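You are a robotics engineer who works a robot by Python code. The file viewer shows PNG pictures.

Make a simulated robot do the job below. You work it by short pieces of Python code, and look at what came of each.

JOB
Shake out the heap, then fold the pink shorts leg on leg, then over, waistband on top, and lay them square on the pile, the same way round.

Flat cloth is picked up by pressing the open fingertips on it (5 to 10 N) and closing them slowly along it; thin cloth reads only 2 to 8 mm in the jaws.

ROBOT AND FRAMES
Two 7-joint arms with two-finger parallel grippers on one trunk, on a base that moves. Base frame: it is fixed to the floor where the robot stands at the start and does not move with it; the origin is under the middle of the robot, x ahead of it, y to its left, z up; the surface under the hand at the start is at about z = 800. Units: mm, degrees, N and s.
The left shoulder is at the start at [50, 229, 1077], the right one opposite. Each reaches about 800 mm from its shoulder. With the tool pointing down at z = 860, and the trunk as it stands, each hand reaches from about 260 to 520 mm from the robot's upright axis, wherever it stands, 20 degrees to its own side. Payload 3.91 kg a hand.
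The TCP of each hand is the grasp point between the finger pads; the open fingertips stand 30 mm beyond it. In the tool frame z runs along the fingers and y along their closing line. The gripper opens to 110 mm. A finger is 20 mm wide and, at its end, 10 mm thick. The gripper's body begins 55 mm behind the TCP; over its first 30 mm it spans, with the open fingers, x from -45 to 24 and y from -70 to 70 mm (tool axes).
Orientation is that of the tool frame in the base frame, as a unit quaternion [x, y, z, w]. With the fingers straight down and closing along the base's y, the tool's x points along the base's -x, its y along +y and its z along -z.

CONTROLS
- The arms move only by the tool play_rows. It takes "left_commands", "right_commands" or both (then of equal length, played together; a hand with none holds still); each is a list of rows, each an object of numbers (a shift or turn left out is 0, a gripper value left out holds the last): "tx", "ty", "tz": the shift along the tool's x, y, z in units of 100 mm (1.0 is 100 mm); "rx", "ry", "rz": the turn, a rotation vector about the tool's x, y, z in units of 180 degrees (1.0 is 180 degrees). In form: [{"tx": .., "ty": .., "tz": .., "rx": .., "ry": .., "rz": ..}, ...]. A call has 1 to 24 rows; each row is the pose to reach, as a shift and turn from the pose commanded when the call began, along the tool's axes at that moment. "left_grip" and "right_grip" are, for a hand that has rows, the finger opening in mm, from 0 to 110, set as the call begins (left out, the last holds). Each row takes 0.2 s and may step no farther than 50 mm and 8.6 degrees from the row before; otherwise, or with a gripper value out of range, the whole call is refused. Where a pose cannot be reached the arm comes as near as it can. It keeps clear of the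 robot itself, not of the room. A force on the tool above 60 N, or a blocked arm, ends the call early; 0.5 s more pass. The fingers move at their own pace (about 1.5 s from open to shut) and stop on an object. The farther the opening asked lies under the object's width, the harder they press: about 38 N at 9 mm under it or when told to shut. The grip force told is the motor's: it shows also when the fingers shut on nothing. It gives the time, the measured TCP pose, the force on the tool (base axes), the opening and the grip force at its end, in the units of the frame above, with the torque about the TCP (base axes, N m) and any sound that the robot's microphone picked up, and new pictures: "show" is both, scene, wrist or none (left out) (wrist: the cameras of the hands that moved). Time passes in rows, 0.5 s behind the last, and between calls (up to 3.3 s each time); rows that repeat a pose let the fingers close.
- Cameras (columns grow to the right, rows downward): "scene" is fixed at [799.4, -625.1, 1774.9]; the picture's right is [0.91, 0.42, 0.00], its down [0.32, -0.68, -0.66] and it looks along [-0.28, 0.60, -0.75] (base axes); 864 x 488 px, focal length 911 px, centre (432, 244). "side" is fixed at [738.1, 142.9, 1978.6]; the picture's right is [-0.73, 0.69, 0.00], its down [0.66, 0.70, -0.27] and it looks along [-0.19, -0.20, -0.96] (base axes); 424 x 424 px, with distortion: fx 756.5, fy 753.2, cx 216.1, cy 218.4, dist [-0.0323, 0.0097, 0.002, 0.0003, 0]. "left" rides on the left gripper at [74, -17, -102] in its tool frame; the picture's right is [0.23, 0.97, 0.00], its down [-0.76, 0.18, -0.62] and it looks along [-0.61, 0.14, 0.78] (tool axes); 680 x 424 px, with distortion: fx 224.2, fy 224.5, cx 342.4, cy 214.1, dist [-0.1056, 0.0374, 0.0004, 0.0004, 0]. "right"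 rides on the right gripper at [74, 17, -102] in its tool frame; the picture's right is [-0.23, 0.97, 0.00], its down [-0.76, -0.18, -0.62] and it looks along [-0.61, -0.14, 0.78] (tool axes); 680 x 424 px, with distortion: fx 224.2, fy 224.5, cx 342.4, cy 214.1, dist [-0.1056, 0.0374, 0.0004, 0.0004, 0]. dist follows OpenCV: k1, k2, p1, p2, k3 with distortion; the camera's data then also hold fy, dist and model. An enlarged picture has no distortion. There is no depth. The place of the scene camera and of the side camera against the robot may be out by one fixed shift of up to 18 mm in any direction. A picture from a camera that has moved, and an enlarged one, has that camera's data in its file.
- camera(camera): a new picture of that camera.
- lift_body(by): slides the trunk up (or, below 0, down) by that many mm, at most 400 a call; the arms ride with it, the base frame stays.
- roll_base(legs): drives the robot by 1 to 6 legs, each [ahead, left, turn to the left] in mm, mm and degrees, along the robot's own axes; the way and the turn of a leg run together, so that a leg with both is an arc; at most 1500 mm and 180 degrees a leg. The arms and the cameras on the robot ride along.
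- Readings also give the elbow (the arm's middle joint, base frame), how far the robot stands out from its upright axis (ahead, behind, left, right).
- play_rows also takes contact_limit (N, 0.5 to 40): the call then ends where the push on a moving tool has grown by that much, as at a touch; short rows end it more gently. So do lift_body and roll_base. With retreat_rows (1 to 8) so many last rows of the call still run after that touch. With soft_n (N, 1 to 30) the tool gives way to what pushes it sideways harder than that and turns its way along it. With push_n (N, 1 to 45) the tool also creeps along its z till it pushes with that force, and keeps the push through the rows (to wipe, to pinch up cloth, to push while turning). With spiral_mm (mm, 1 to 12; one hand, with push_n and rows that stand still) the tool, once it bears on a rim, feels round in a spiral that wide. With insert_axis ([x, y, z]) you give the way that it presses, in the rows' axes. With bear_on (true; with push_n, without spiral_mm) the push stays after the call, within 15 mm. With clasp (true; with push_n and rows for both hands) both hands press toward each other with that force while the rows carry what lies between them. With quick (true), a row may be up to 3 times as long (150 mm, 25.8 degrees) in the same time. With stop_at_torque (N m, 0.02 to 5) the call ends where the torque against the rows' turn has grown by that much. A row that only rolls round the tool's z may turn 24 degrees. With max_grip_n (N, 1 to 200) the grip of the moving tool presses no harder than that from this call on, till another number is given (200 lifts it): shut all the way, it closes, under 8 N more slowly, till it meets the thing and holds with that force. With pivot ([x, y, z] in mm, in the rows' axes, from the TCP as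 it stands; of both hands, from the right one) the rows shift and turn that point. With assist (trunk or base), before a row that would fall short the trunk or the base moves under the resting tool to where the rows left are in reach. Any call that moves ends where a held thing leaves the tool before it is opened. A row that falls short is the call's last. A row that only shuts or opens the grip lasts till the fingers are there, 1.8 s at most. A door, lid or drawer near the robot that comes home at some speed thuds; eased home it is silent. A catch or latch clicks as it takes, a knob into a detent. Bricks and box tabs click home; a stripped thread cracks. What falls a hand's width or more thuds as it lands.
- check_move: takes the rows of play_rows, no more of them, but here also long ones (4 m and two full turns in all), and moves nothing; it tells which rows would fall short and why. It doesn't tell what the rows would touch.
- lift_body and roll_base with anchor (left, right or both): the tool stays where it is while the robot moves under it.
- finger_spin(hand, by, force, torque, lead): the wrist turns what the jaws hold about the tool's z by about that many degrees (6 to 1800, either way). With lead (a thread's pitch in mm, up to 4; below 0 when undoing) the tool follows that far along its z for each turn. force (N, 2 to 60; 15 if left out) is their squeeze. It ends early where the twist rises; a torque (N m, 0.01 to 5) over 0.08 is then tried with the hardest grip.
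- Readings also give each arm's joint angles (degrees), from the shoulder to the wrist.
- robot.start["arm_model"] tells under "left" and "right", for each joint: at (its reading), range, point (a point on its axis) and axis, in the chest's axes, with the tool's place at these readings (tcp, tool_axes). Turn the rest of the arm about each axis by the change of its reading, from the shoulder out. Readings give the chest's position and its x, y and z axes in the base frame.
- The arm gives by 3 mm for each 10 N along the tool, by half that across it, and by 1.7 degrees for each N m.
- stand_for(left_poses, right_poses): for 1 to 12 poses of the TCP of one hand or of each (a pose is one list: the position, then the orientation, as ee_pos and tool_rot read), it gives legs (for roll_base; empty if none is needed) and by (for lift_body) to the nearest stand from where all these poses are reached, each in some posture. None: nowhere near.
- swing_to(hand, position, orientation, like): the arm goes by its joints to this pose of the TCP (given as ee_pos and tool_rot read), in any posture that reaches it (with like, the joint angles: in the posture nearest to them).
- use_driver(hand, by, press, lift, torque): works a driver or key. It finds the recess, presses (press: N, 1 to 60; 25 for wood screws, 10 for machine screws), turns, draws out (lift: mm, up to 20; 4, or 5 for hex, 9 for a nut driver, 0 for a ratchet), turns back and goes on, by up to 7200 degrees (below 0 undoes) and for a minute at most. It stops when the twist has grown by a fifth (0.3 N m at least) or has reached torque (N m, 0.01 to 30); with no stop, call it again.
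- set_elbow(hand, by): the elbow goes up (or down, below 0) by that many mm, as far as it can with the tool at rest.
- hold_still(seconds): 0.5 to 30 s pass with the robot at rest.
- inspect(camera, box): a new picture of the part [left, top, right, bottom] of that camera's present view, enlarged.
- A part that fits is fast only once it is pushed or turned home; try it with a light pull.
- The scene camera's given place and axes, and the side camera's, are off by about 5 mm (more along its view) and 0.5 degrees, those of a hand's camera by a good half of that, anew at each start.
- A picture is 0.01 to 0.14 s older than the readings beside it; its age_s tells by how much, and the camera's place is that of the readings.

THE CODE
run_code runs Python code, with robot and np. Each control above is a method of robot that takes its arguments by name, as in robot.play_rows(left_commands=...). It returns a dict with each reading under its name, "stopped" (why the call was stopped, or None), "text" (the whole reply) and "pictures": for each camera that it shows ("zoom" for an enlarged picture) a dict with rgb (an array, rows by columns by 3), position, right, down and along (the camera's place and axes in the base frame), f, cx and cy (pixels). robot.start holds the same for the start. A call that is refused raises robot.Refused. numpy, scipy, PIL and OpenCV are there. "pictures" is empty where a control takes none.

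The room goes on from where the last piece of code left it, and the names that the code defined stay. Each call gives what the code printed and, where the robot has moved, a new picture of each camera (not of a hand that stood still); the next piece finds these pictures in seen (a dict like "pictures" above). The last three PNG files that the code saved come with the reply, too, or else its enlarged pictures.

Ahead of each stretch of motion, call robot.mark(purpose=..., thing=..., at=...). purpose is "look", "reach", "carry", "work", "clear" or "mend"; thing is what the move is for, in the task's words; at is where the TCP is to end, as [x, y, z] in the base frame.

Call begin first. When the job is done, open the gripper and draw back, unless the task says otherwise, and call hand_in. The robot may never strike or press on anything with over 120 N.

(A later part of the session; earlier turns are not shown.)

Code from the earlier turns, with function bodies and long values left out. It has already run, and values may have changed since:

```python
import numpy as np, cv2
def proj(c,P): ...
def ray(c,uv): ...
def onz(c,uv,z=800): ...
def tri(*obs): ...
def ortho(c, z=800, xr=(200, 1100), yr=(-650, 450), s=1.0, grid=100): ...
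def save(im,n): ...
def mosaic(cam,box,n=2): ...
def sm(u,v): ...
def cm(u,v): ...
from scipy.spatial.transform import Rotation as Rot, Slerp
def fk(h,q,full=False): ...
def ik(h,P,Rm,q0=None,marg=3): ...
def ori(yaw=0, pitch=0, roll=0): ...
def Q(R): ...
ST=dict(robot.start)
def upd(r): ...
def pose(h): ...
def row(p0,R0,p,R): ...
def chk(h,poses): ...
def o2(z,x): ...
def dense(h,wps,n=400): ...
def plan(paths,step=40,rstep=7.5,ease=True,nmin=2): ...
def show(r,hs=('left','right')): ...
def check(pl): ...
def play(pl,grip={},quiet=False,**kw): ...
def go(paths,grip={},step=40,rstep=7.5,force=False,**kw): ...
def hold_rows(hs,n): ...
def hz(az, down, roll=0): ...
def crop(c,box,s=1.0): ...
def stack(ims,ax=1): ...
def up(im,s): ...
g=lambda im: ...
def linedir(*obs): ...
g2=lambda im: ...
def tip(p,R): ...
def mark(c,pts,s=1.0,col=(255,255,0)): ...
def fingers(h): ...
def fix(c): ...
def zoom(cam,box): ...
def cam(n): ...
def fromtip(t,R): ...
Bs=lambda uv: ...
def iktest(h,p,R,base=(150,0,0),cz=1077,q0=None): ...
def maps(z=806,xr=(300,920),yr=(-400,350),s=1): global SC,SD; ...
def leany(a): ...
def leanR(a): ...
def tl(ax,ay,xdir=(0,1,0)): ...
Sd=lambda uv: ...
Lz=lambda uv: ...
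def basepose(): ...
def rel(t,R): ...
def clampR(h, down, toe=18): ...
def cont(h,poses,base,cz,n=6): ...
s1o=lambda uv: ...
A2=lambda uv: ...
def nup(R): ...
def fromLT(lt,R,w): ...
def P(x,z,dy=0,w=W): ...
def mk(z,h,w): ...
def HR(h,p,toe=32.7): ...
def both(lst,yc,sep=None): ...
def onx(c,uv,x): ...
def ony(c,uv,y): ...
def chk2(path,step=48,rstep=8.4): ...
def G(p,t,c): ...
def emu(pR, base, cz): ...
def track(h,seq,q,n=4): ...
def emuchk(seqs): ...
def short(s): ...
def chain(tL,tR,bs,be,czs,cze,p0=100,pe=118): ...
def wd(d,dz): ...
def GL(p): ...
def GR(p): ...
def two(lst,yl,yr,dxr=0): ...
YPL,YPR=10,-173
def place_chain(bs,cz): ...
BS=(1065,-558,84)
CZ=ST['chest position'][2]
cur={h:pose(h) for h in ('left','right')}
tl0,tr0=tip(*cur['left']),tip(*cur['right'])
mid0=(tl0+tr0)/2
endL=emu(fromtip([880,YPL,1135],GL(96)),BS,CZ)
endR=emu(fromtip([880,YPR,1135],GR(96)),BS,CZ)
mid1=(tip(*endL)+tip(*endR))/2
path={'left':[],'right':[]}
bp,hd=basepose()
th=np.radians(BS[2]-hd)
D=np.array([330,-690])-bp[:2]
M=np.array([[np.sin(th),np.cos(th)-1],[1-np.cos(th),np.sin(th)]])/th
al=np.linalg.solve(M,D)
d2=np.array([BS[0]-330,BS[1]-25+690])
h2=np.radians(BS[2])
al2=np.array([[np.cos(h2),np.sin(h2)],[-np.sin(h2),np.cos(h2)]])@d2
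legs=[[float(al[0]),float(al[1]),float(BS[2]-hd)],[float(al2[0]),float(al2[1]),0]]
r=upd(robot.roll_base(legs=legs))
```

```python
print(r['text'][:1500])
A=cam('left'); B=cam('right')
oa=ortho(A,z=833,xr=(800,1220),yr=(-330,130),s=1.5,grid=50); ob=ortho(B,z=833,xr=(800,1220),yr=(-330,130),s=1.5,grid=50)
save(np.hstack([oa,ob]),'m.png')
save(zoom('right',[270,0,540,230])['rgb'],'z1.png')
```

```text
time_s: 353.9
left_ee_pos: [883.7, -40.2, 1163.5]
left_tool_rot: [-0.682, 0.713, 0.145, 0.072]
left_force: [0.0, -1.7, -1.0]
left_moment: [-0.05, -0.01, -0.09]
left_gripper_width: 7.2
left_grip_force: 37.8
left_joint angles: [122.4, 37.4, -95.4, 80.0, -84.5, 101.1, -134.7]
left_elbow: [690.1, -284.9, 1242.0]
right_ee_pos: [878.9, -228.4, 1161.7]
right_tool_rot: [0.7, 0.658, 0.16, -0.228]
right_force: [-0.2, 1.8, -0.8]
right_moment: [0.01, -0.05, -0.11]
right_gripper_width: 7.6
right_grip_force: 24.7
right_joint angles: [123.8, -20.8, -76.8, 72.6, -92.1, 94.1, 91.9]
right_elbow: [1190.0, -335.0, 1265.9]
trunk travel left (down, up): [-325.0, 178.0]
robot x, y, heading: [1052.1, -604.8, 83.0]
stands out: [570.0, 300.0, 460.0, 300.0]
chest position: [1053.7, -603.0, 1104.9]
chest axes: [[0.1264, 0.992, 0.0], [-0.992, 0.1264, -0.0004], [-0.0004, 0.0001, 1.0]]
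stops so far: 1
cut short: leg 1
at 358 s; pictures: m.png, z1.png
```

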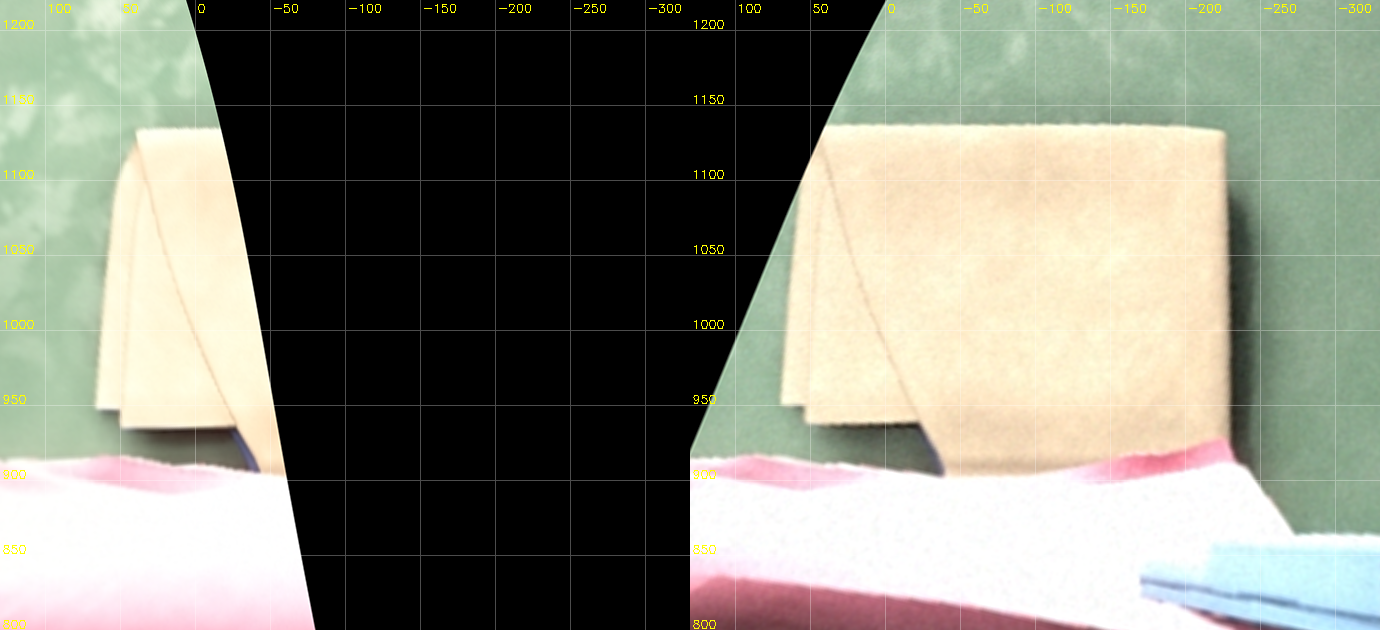

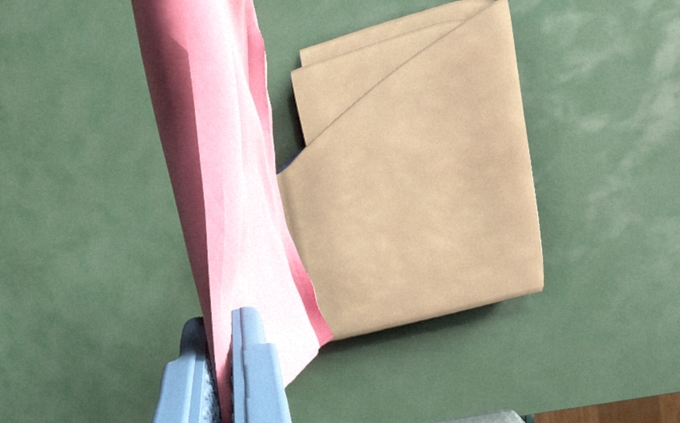

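```python
r=upd(robot.roll_base(legs=[[38,0,0]])); show(r,['left','right'])
print(tip(*pose('left')),tip(*pose('right')))
YPL,YPR=3,-180
def lay(lst): return two(lst,YPL,YPR,4)
full=[(858,1075,97),(862,1048,98),(908,1000,103),(973,935,112),(1040,875,120),(1096,862,124)]
p=lay(full)
for h in p:
    q,R=p[h][-1]; p[h]=p[h]+[(q-R[:,2]*50+[0,0,8],R)]
print(short(chk2(p)))
save(up(zoom('side',[0,270,154,424])['rgb'],1.5),'z1.png')
```

```text
t 362.7 stopped None base [1060.1, -563.4, 82.9] chest [1058.6, -564.8, 1104.9]
  left [889.1, -2.3, 1163.2] z [-0.1   0.31 -0.95] x [-0.06 -0.95 -0.3 ] F [0.0, -1.1, -1.0] w 7.2 g 38.0 q [122, 37, -95, 80, -84, 101, -135] elb [694.9, -248.0, 1242.0]
  right [884.2, -189.7, 1161.0] z [-0.08  0.53 -0.84] x [0.08 0.85 0.52] F [0.1, 1.5, -0.8] w 7.6 g 24.2 q [124, -21, -77, 72, -92, 94, 92] elb [1195.1, -297.8, 1266.1]
[ 886.24590948    6.85206732 1134.77300876] [ 881.91980954 -173.81590448 1135.65249044]
every row is in reach
at 363 s; pictures: scene, right, left, side, z1.png
```

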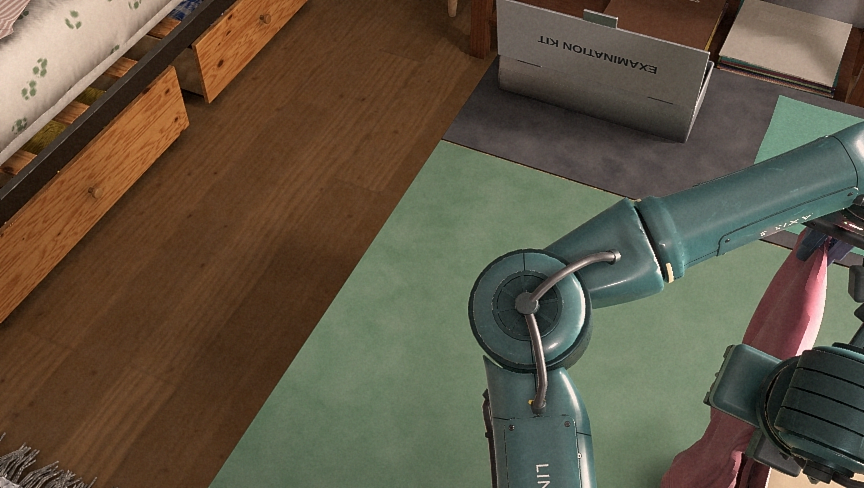

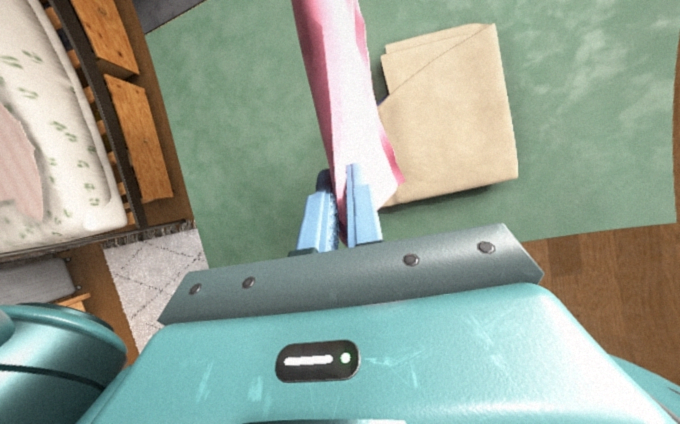

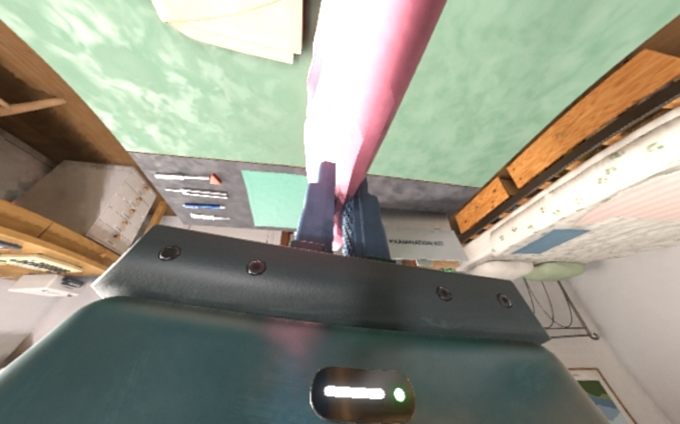

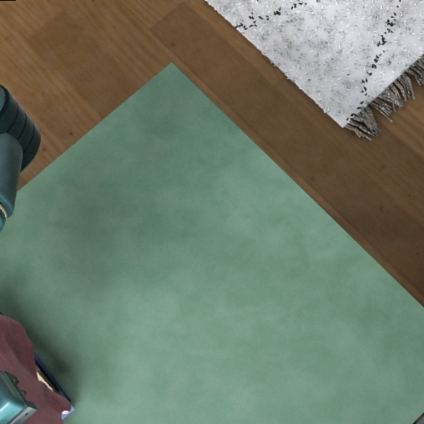

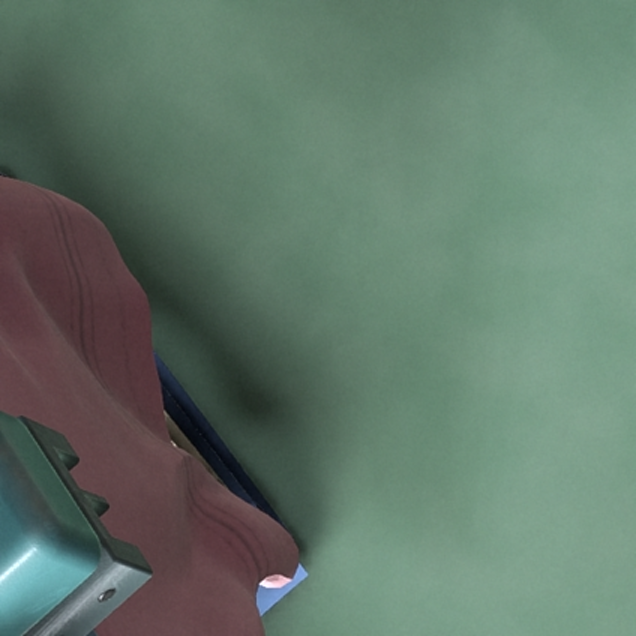

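```python
r=go(lay([(868,1085,97),(872,1054,98),(920,1000,103)]),step=16,rstep=4)
A=cam('left'); B=cam('right')
save(up(zoom('side',[0,270,154,424])['rgb'],1.5),'z1.png')
save(zoom('scene',[620,330,864,488])['rgb'],'z2.png')
```

```text
t 369.3 stopped None base [1060.1, -563.3, 82.9] chest [1058.6, -565.0, 1104.7]
  left [926.7, -6.9, 1027.6] z [-0.21  0.31 -0.93] x [-0.07 -0.95 -0.3 ] F [-0.1, -3.0, -0.6] w 7.2 g 37.9 q [112, 35, -103, 92, -94, 92, -120] elb [710.0, -221.0, 1201.0]
  right [930.0, -196.0, 1024.2] z [-0.19  0.53 -0.83] x [0.12 0.85 0.52] F [-0.1, 3.1, -0.5] w 7.6 g 24.3 q [110, -9, -90, 102, -105, 80, 111] elb [1262.0, -253.9, 1210.0]
at 370 s; pictures: scene, right, left, side, z1.png, z2.png
```

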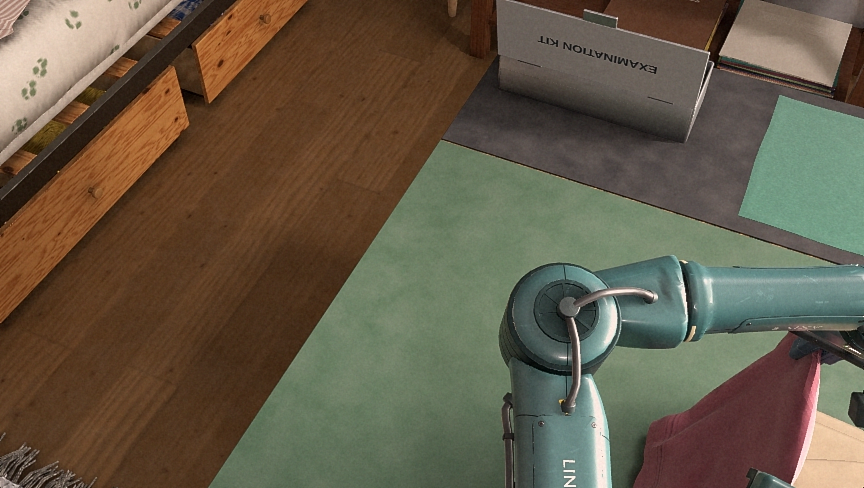

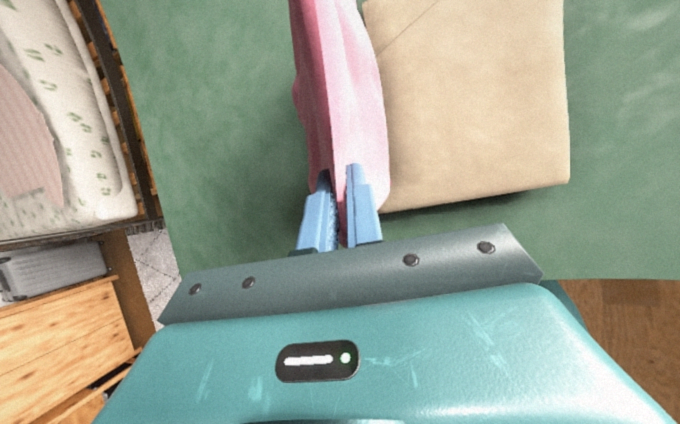

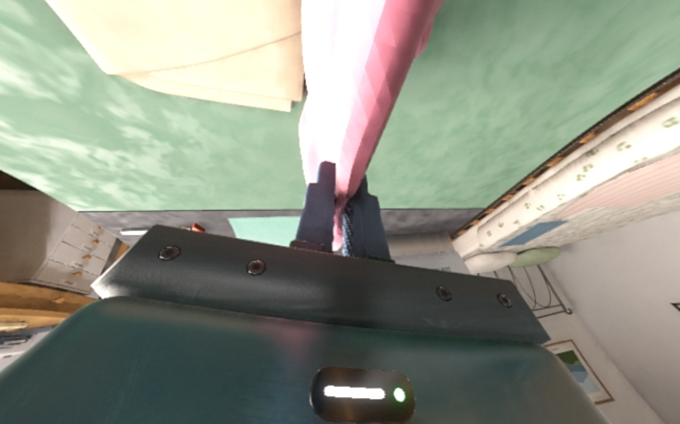

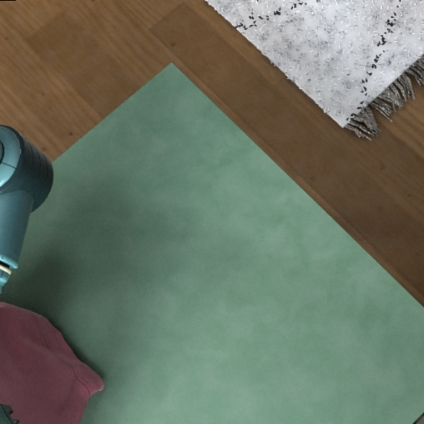

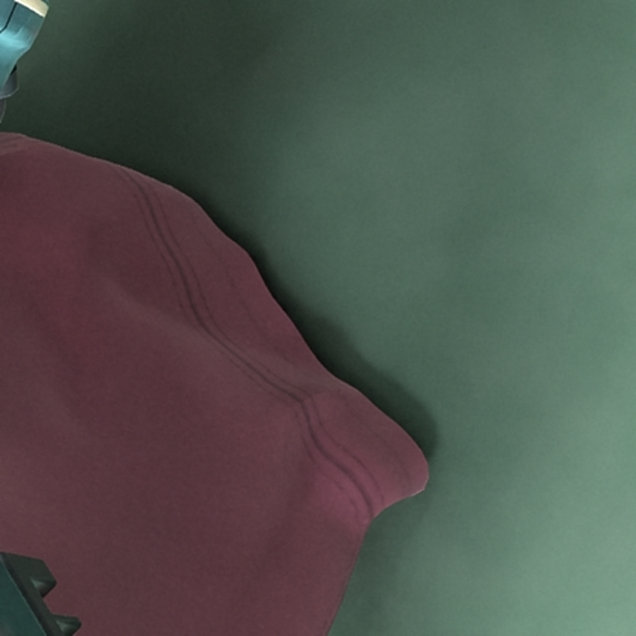

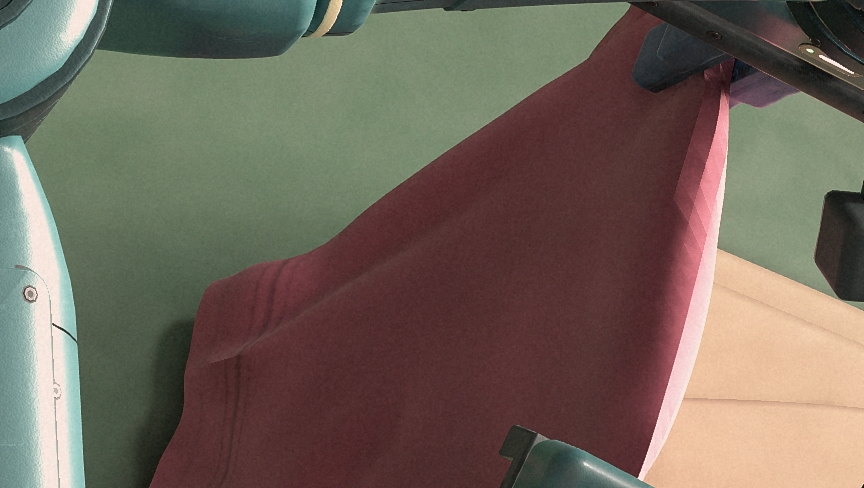

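```python
SD=cam('side'); SC=cam('scene')
print('corner',tri((SD,(103.5,388)),(SC,(678.5-26,423))))
for uv in [(103,386),(78,358),(60,332),(46,317),(2,302)]:
    print(uv,[np.round(onz(SD,uv,z)) for z in (815,835)])
oa=ortho(A,z=837,xr=(780,1180),yr=(-300,130),s=1.5,grid=50); ob=ortho(B,z=837,xr=(780,1180),yr=(-300,130),s=1.5,grid=50)
save(np.hstack([oa,ob]),'m.png')
save(np.hstack([zoom('left',[220,0,480,200])['rgb'],zoom('right',[260,0,520,240])['rgb']]),'z1.png')
```

```text
corner (array([808.2, -21.1, 829.6]), [2.4, 2.4])
(103, 386) [array([810., -26., 815.]), array([809., -23., 835.])]
(78, 358) [array([810., -83., 815.]), array([809., -80., 835.])]
(60, 332) [array([ 804., -133.,  815.]), array([ 803., -128.,  835.])]
(46, 317) [array([ 805., -165.,  815.]), array([ 804., -160.,  835.])]
(2, 302) [array([ 840., -231.,  815.]), array([ 838., -224.,  835.])]
at 370 s; pictures: m.png, z1.png
```

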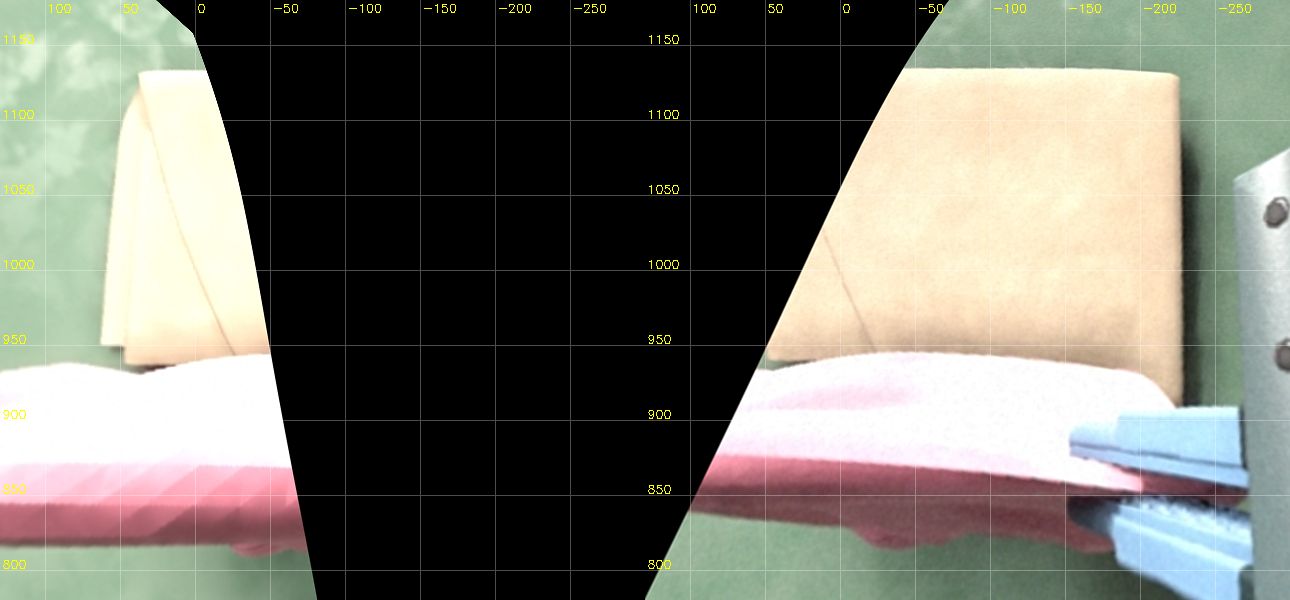

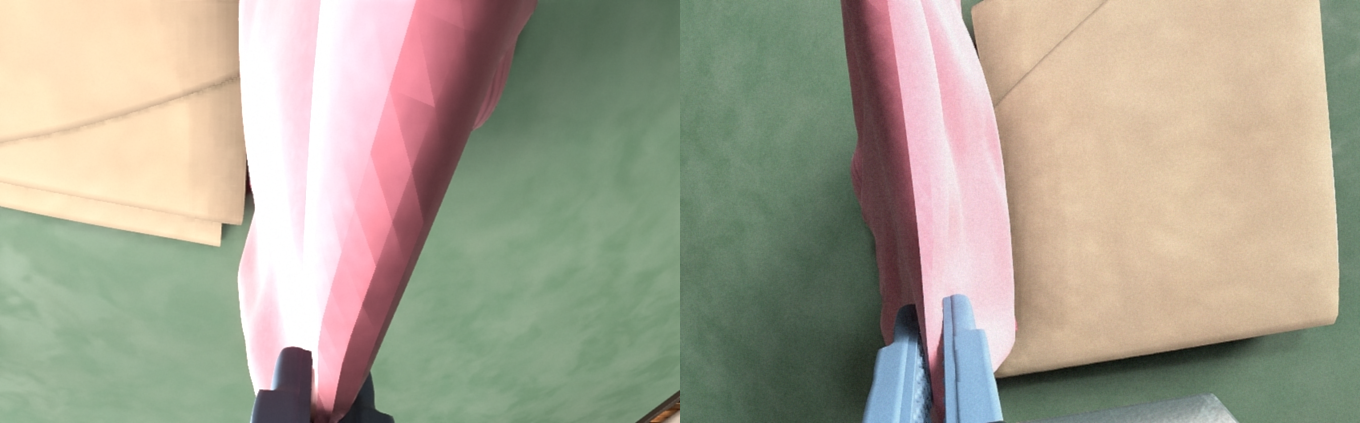

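```python
r=go(lay([(988,940,112),(1055,880,120)]),step=16,rstep=4)
A=cam('left'); B=cam('right')
save(up(zoom('side',[0,270,154,424])['rgb'],1.5),'z1.png')
save(zoom('scene',[620,330,864,488])['rgb'],'z2.png')
oa=ortho(A,z=845,xr=(780,1180),yr=(-300,130),s=1.5,grid=50); ob=ortho(B,z=845,xr=(780,1180),yr=(-300,130),s=1.5,grid=50)
save(np.hstack([oa,ob]),'m.png')
```

```text
t 373.0 stopped None base [1060.1, -563.3, 82.9] chest [1058.9, -565.2, 1108.0]
  left [1069.6, -5.8, 904.5] z [-0.48  0.31 -0.82] x [-0.16 -0.95 -0.27] F [-0.2, -2.7, 0.5] w 7.2 g 37.8 q [98, 0, -112, 66, -101, 95, -113] elb [895.9, -183.1, 1141.0]
  right [1071.4, -195.7, 901.9] z [-0.43  0.53 -0.73] x [0.27 0.85 0.46] F [-0.1, 3.6, 0.0] w 7.6 g 23.9 q [92, 26, -106, 130, -142, 60, 124] elb [1444.2, -273.0, 1111.1]
at 374 s; pictures: scene, right, left, side, z1.png, z2.png, m.png
```

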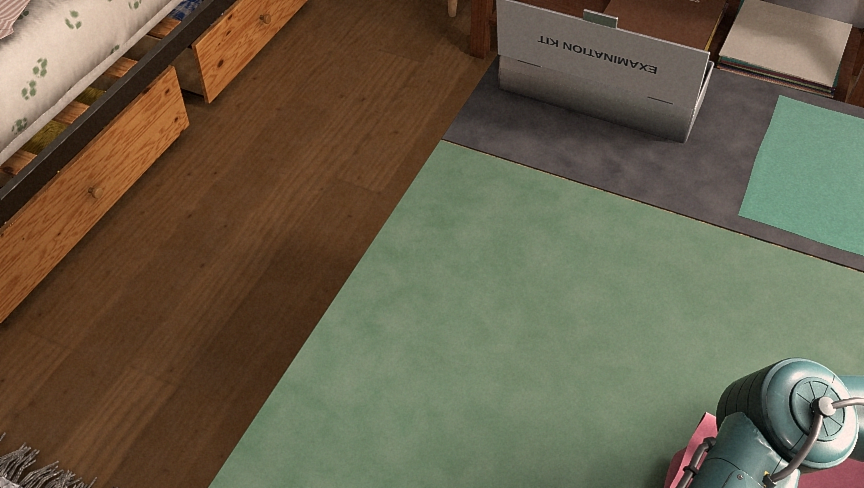

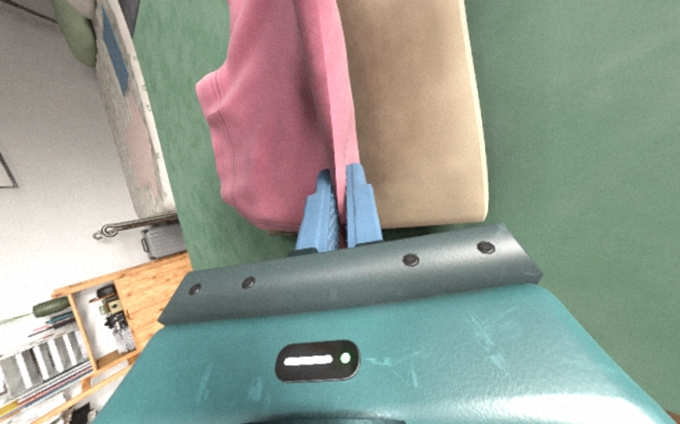

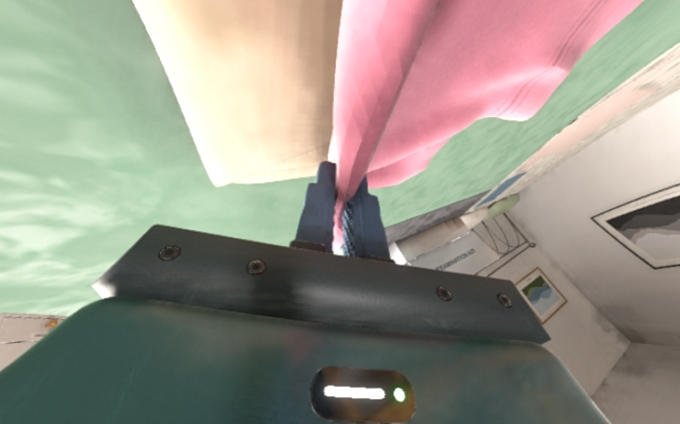

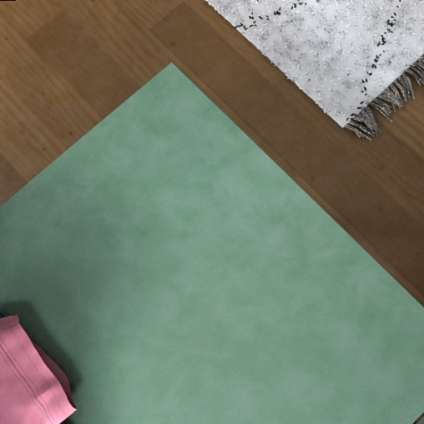

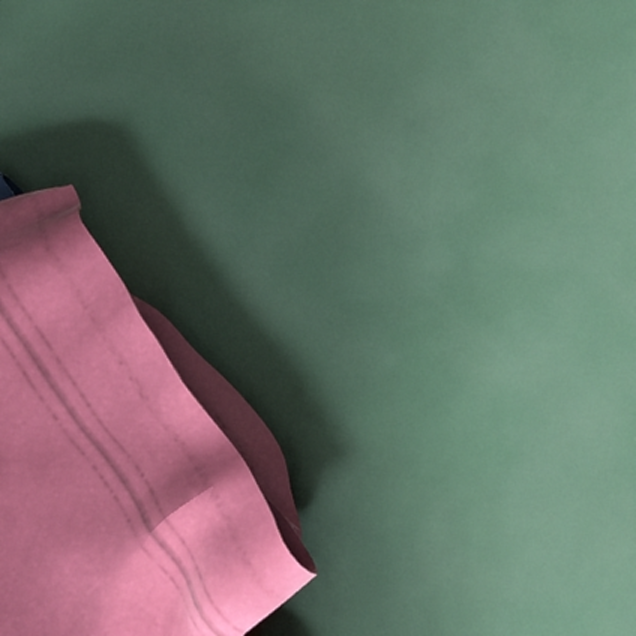

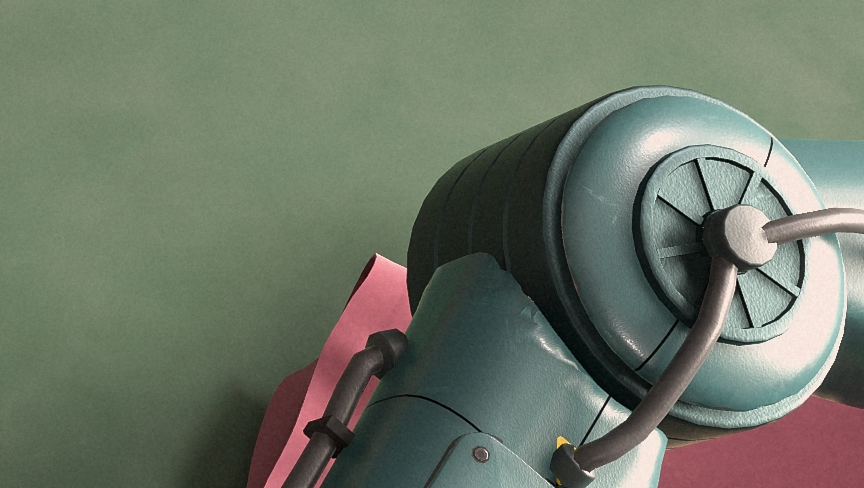

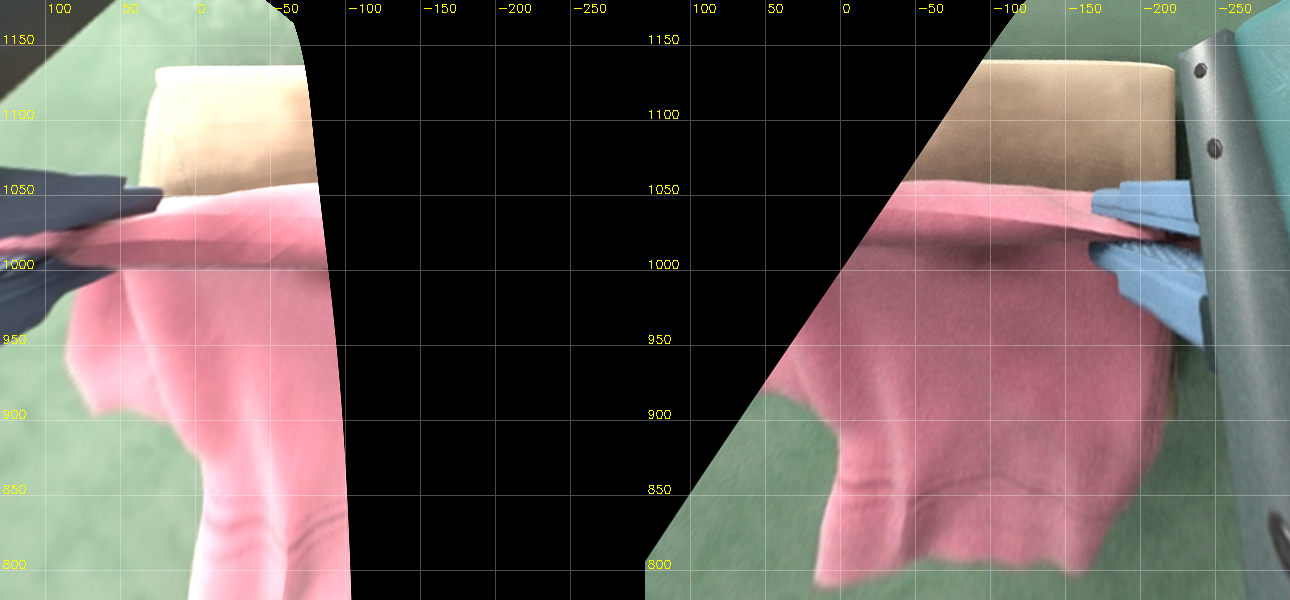

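```python
zs=zoom('side',[0,270,154,424]); zc=zoom('scene',[620,330,864,488])
print('outer corner',tri((zs,(316/1.5,574/1.5)),(zc,(377,254)),(B,(195.5,84))))
print('outer corner',tri((zs,(316/1.5,574/1.5)),(zc,(377,254))))
print('centre corner',tri((zs,(73/1.5,185/1.5)),(B,(221,199))))
print('lower bulge',tri((zs,(280/1.5,450/1.5)),(zc,(280,385))))
print(tip(*pose('left')),tip(*pose('right')))
save(np.hstack([g(zoom('right',[170,0,400,250])['rgb']),zoom('left',[340,0,680,230])['rgb']]),'z1.png')
```

```text
outer corner (array([855.7, -17.2, 875.4]), [1.8, 4.7, 3.5])
outer corner (array([855.1, -17.5, 883.7]), [1.2, 1.2])
centre corner (array([ 832.5, -174.6,  864.8]), [9.3, 9.3])
lower bulge (array([839.3, -63.7, 851. ]), [0.3, 0.3])
[1055.28940522    3.46067526  879.81302426] [1058.60073648 -179.82358274  879.89731316]
at 374 s; pictures: z1.png
```

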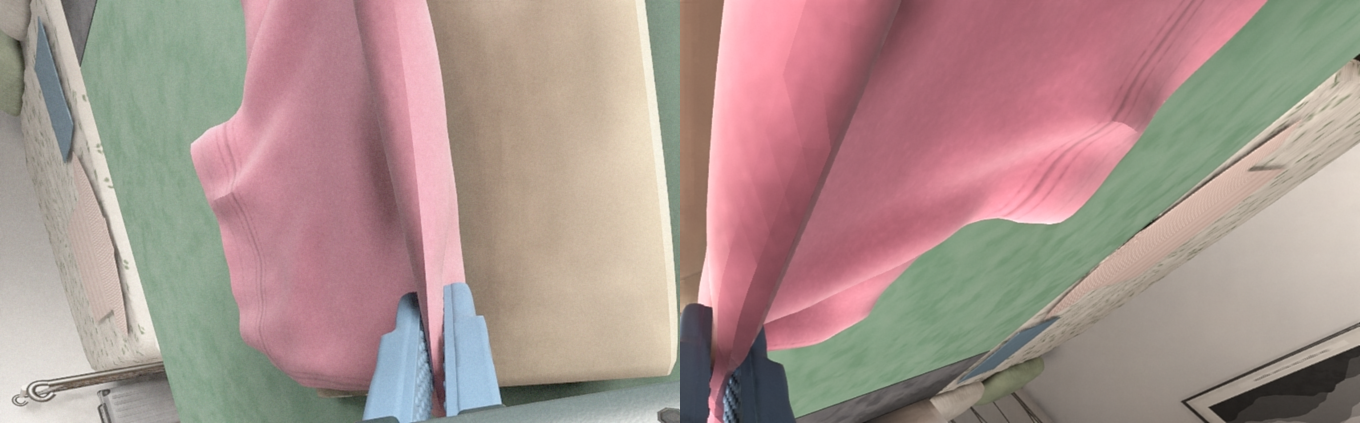

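```python
r=go(lay([(1080,870,123),(1098,864,126)]),step=9,rstep=3)
A=cam('left'); B=cam('right')
zs=zoom('side',[0,290,124,424]); zc=zoom('scene',[640,380,864,488])
save(up(g(zs['rgb']),1.5),'z1.png')
save(g(zc['rgb']),'z2.png')
save(np.hstack([g(zoom('right',[170,0,450,260])['rgb']),zoom('left',[280,0,680,250])['rgb']]),'z3.png')
```

```text
t 375.4 stopped None base [1060.1, -563.3, 82.9] chest [1058.5, -565.0, 1104.1]
  left [1113.9, -6.7, 888.0] z [-0.56  0.31 -0.77] x [-0.18 -0.95 -0.25] F [-0.5, -1.1, 0.6] w 7.2 g 37.8 q [93, -13, -114, 49, -102, 98, -118] elb [964.0, -203.1, 1113.1]
  right [1115.9, -196.2, 883.4] z [-0.5   0.53 -0.68] x [0.31 0.85 0.43] F [-0.3, 2.7, 0.0] w 7.6 g 24.5 q [88, 39, -109, 134, -150, 49, 122] elb [1501.9, -316.0, 1089.0]
at 375 s; pictures: scene, right, left, side, z1.png, z2.png, z3.png
```

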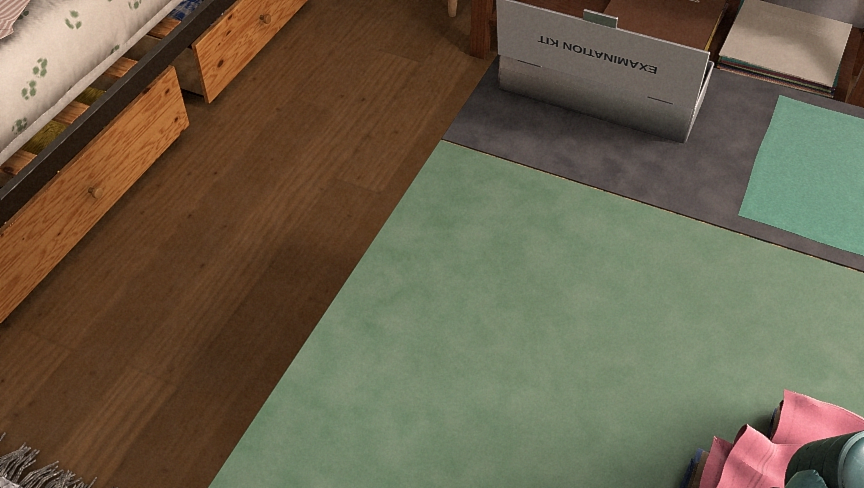

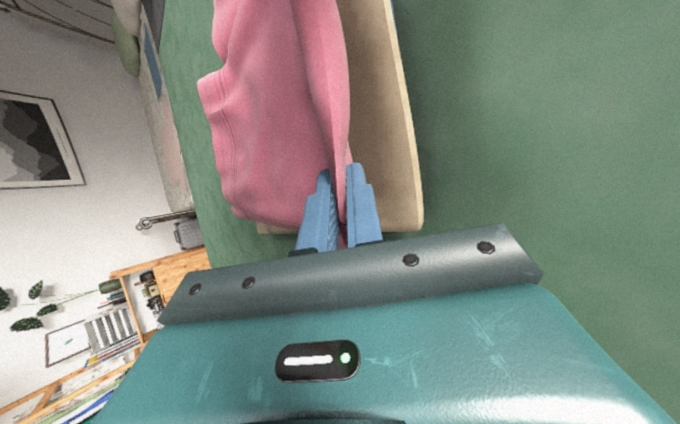

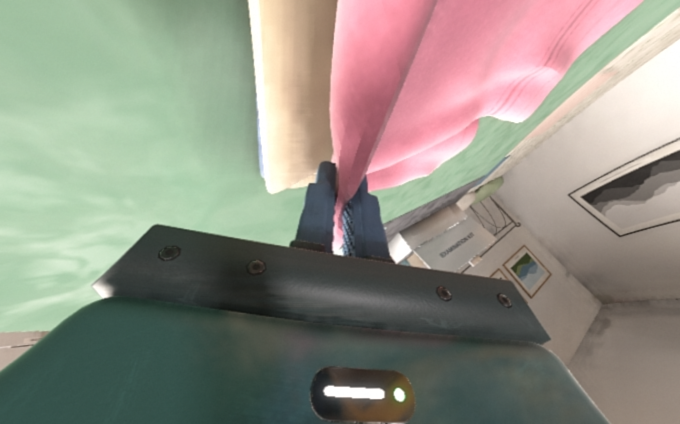

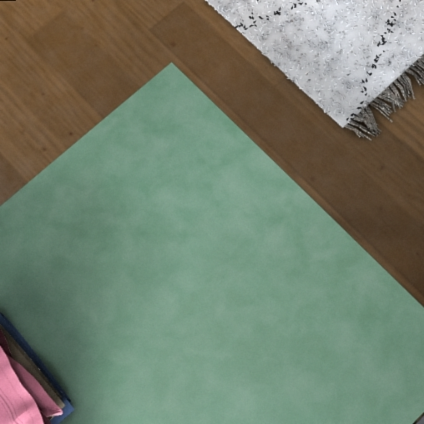

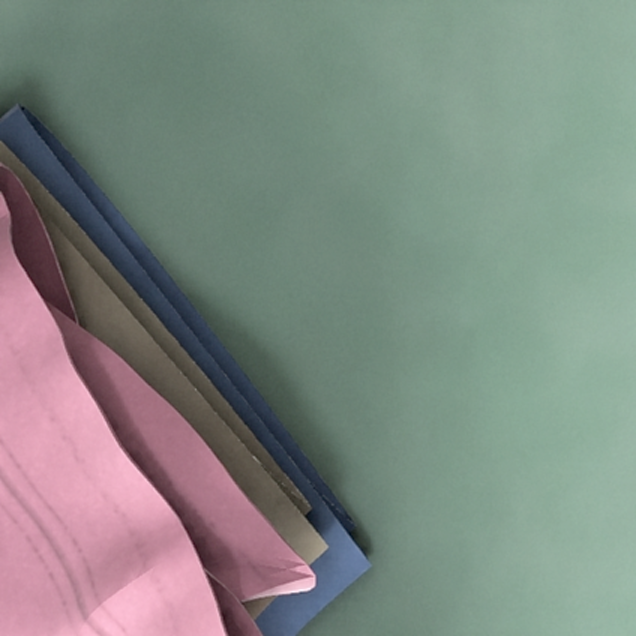

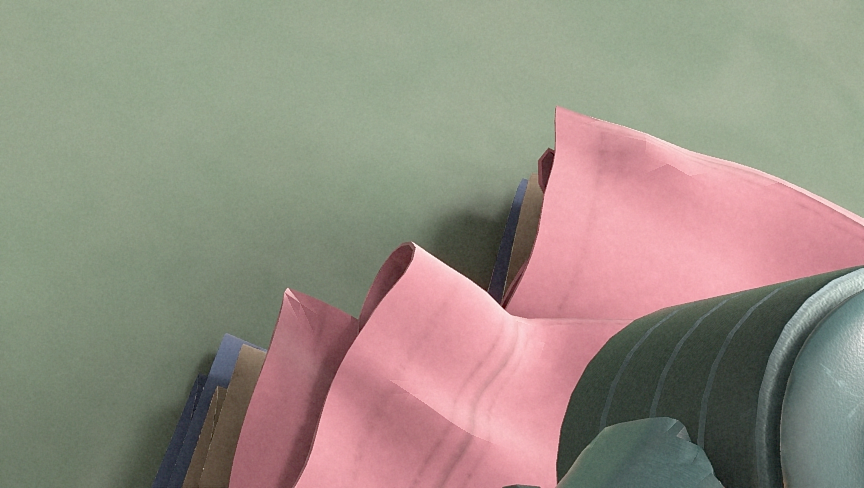

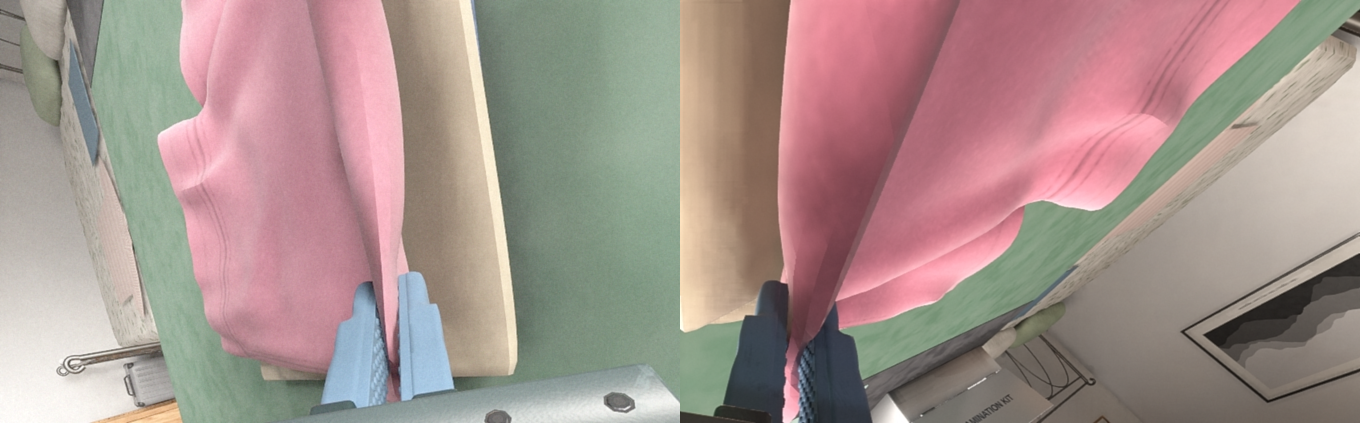

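```python
print('inner wb corner',tri((zs,(315/1.5,580/1.5)),(zc,(288,289))))
print('beige corner',tri((zs,(328/1.5,548/1.5)),(zc,(243,344))))
print('blue corner',tri((zs,(369/1.5,565/1.5)),(zc,(225,334))))
print('outer wb corner',tri((zc,(412,243)),(B,(197,80))))
print('hem corner',tri((zc,(557,107)),(A,(481,119))), onz(zc,(557,107),850))
print('centre corner',tri((zs,(2/1.5,165/1.5)),(B,(232,211))), onz(zs,(2/1.5,165/1.5),855))
print('beige fold edge',[np.round(onz(B,uv,830)) for uv in [(423,215),(410,110),(392,10)]],[np.round(onz(A,uv,830)) for uv in [(268,185),(257,100),(250,10)]])
print(tip(*pose('left')),tip(*pose('right')))
```

```text
inner wb corner (array([873.5, -30.7, 864.1]), [0.1, 0.1])
beige corner (array([867.6, -38.8, 840.3]), [0.1, 0.1])
blue corner (array([863.2, -28.3, 825.3]), [0.1, 0.1])
outer wb corner (array([900.5, -12.9, 877.3]), [2.9, 2.9])
hem corner (array([924.9,  15.3, 874.8]), [33.0, 33.0]) [934.83097985  75.27324547 850.        ]
centre corner (array([ 864.4, -190.9,  856.9]), [5.4, 5.4]) [ 864.22662717 -197.1012971   855.        ]
beige fold edge [array([1137., -215.,  830.]), array([1141., -145.,  830.]), array([1141.,  -80.,  830.])] [array([1137.,   32.,  830.]), array([1140.,  -39.,  830.]), array([1139.,  -76.,  830.])]
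[1097.22506725    2.65394522  864.88181827] [1100.80032694 -180.33509703  862.89866523]
at 375 s; pictures: none, as the robot has not moved
```

```python
robot.mark(purpose='clear',thing='folded pink shorts on the pile',at=[1150,-27,945])
pl=plan(wd([2,30,60],[5,3,6]),step=11,rstep=5)
for h in pl: pl[h]=[pl[h][0]]+pl[h]
c=check(pl); print(c)
assert 'every row' in c
r=play(pl,grip={'left':32,'right':32})
A=cam('left'); B=cam('right')
save(np.hstack([g(zoom('right',[130,0,450,260])['rgb']),zoom('left',[280,0,680,250])['rgb']]),'z3.png')
```

```text
every row is in reach
t 377.5 stopped None base [1060.1, -563.3, 82.9] chest [1058.7, -565.2, 1104.1]
  left [1148.1, -24.6, 940.2] z [-0.56  0.31 -0.77] x [-0.18 -0.95 -0.25] F [0.5, 0.8, 1.1] w 32.0 g 0.1 q [98, -18, -111, 45, -99, 104, -120] elb [988.9, -216.9, 1136.2]
  right [1145.9, -227.1, 930.7] z [-0.5   0.53 -0.68] x [0.31 0.85 0.43] F [0.3, 0.3, -0.1] w 32.4 g 0.1 q [97, 48, -108, 144, -141, 50, 120] elb [1535.0, -351.0, 1123.1]
at 377 s; pictures: scene, right, left, side, z3.png
```

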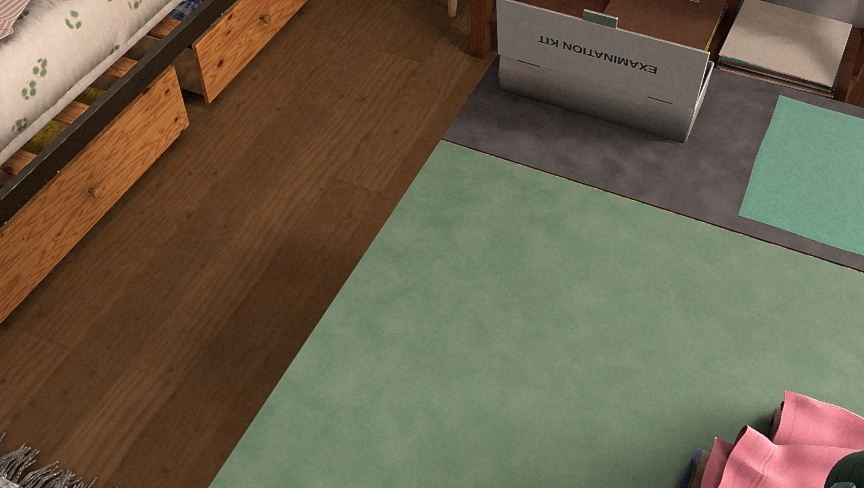

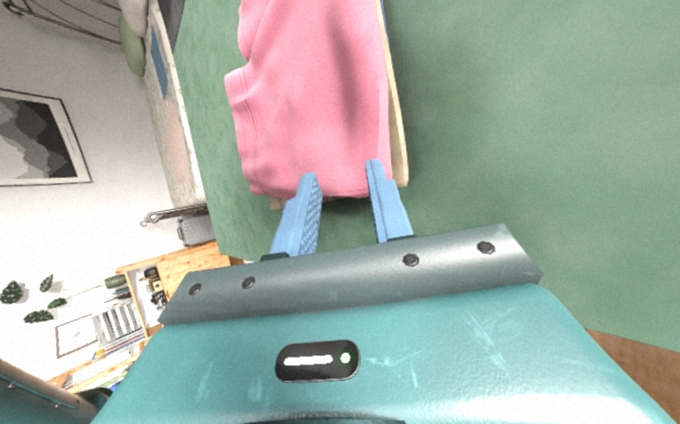

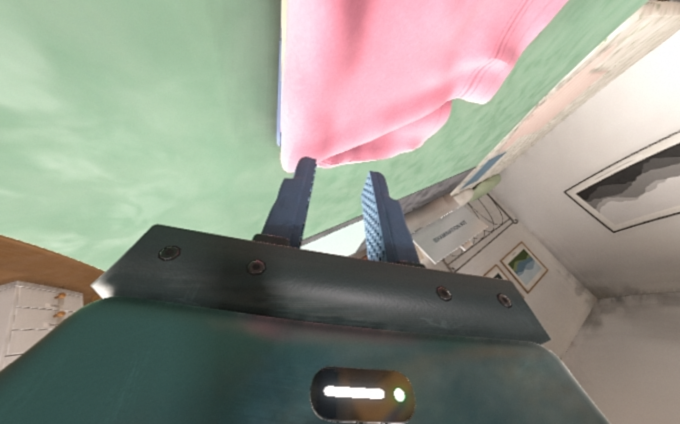

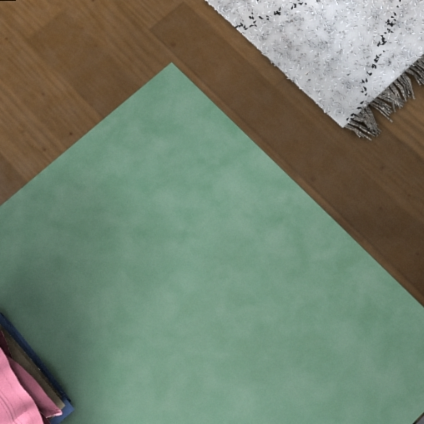

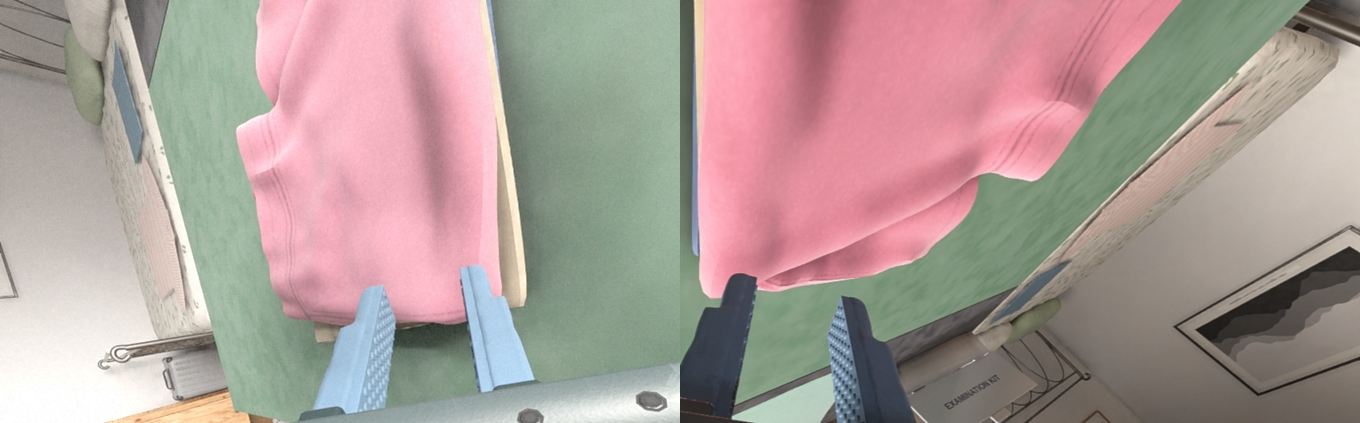

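```python
path={'left':[fromtip([1050,-40,985],GL(112)),fromtip([830,-250,1060],GL(92))],
      'right':[fromtip([1090,-200,975],GR(118)),fromtip([1010,-240,1100],GR(98))]}
print(short(chk2(path)))
robot.mark(purpose='clear',thing='folded pink shorts on the pile',at=[830,-260,1090])
r=go(path,step=30,rstep=6)
A=cam('left'); B=cam('right')
ob=ortho(B,z=858,xr=(800,1200),yr=(-290,130),s=1.6,grid=50); oa=ortho(A,z=858,xr=(800,1200),yr=(-290,130),s=1.6,grid=50)
save(np.hstack([oa,ob]),'m.png')
```

```text
every row is in reach
t 381.8 stopped None base [1060.1, -563.3, 82.9] chest [1058.8, -565.4, 1105.1]
  left [831.8, -260.5, 1090.1] z [-0.04  0.3  -0.95] x [-0.01 -0.95 -0.3 ] F [0.1, 0.3, 0.4] w 32.0 g 0.0 q [126, 73, -80, 142, -66, 106, -102] elb [559.8, -365.0, 1169.9]
  right [1013.3, -256.5, 1125.6] z [-0.12  0.53 -0.84] x [0.07 0.85 0.52] F [-0.3, 0.0, 0.1] w 32.4 g 0.0 q [131, 6, -84, 114, -81, 83, 107] elb [1332.1, -316.1, 1311.1]
at 382 s; pictures: scene, right, left, side, m.png
```

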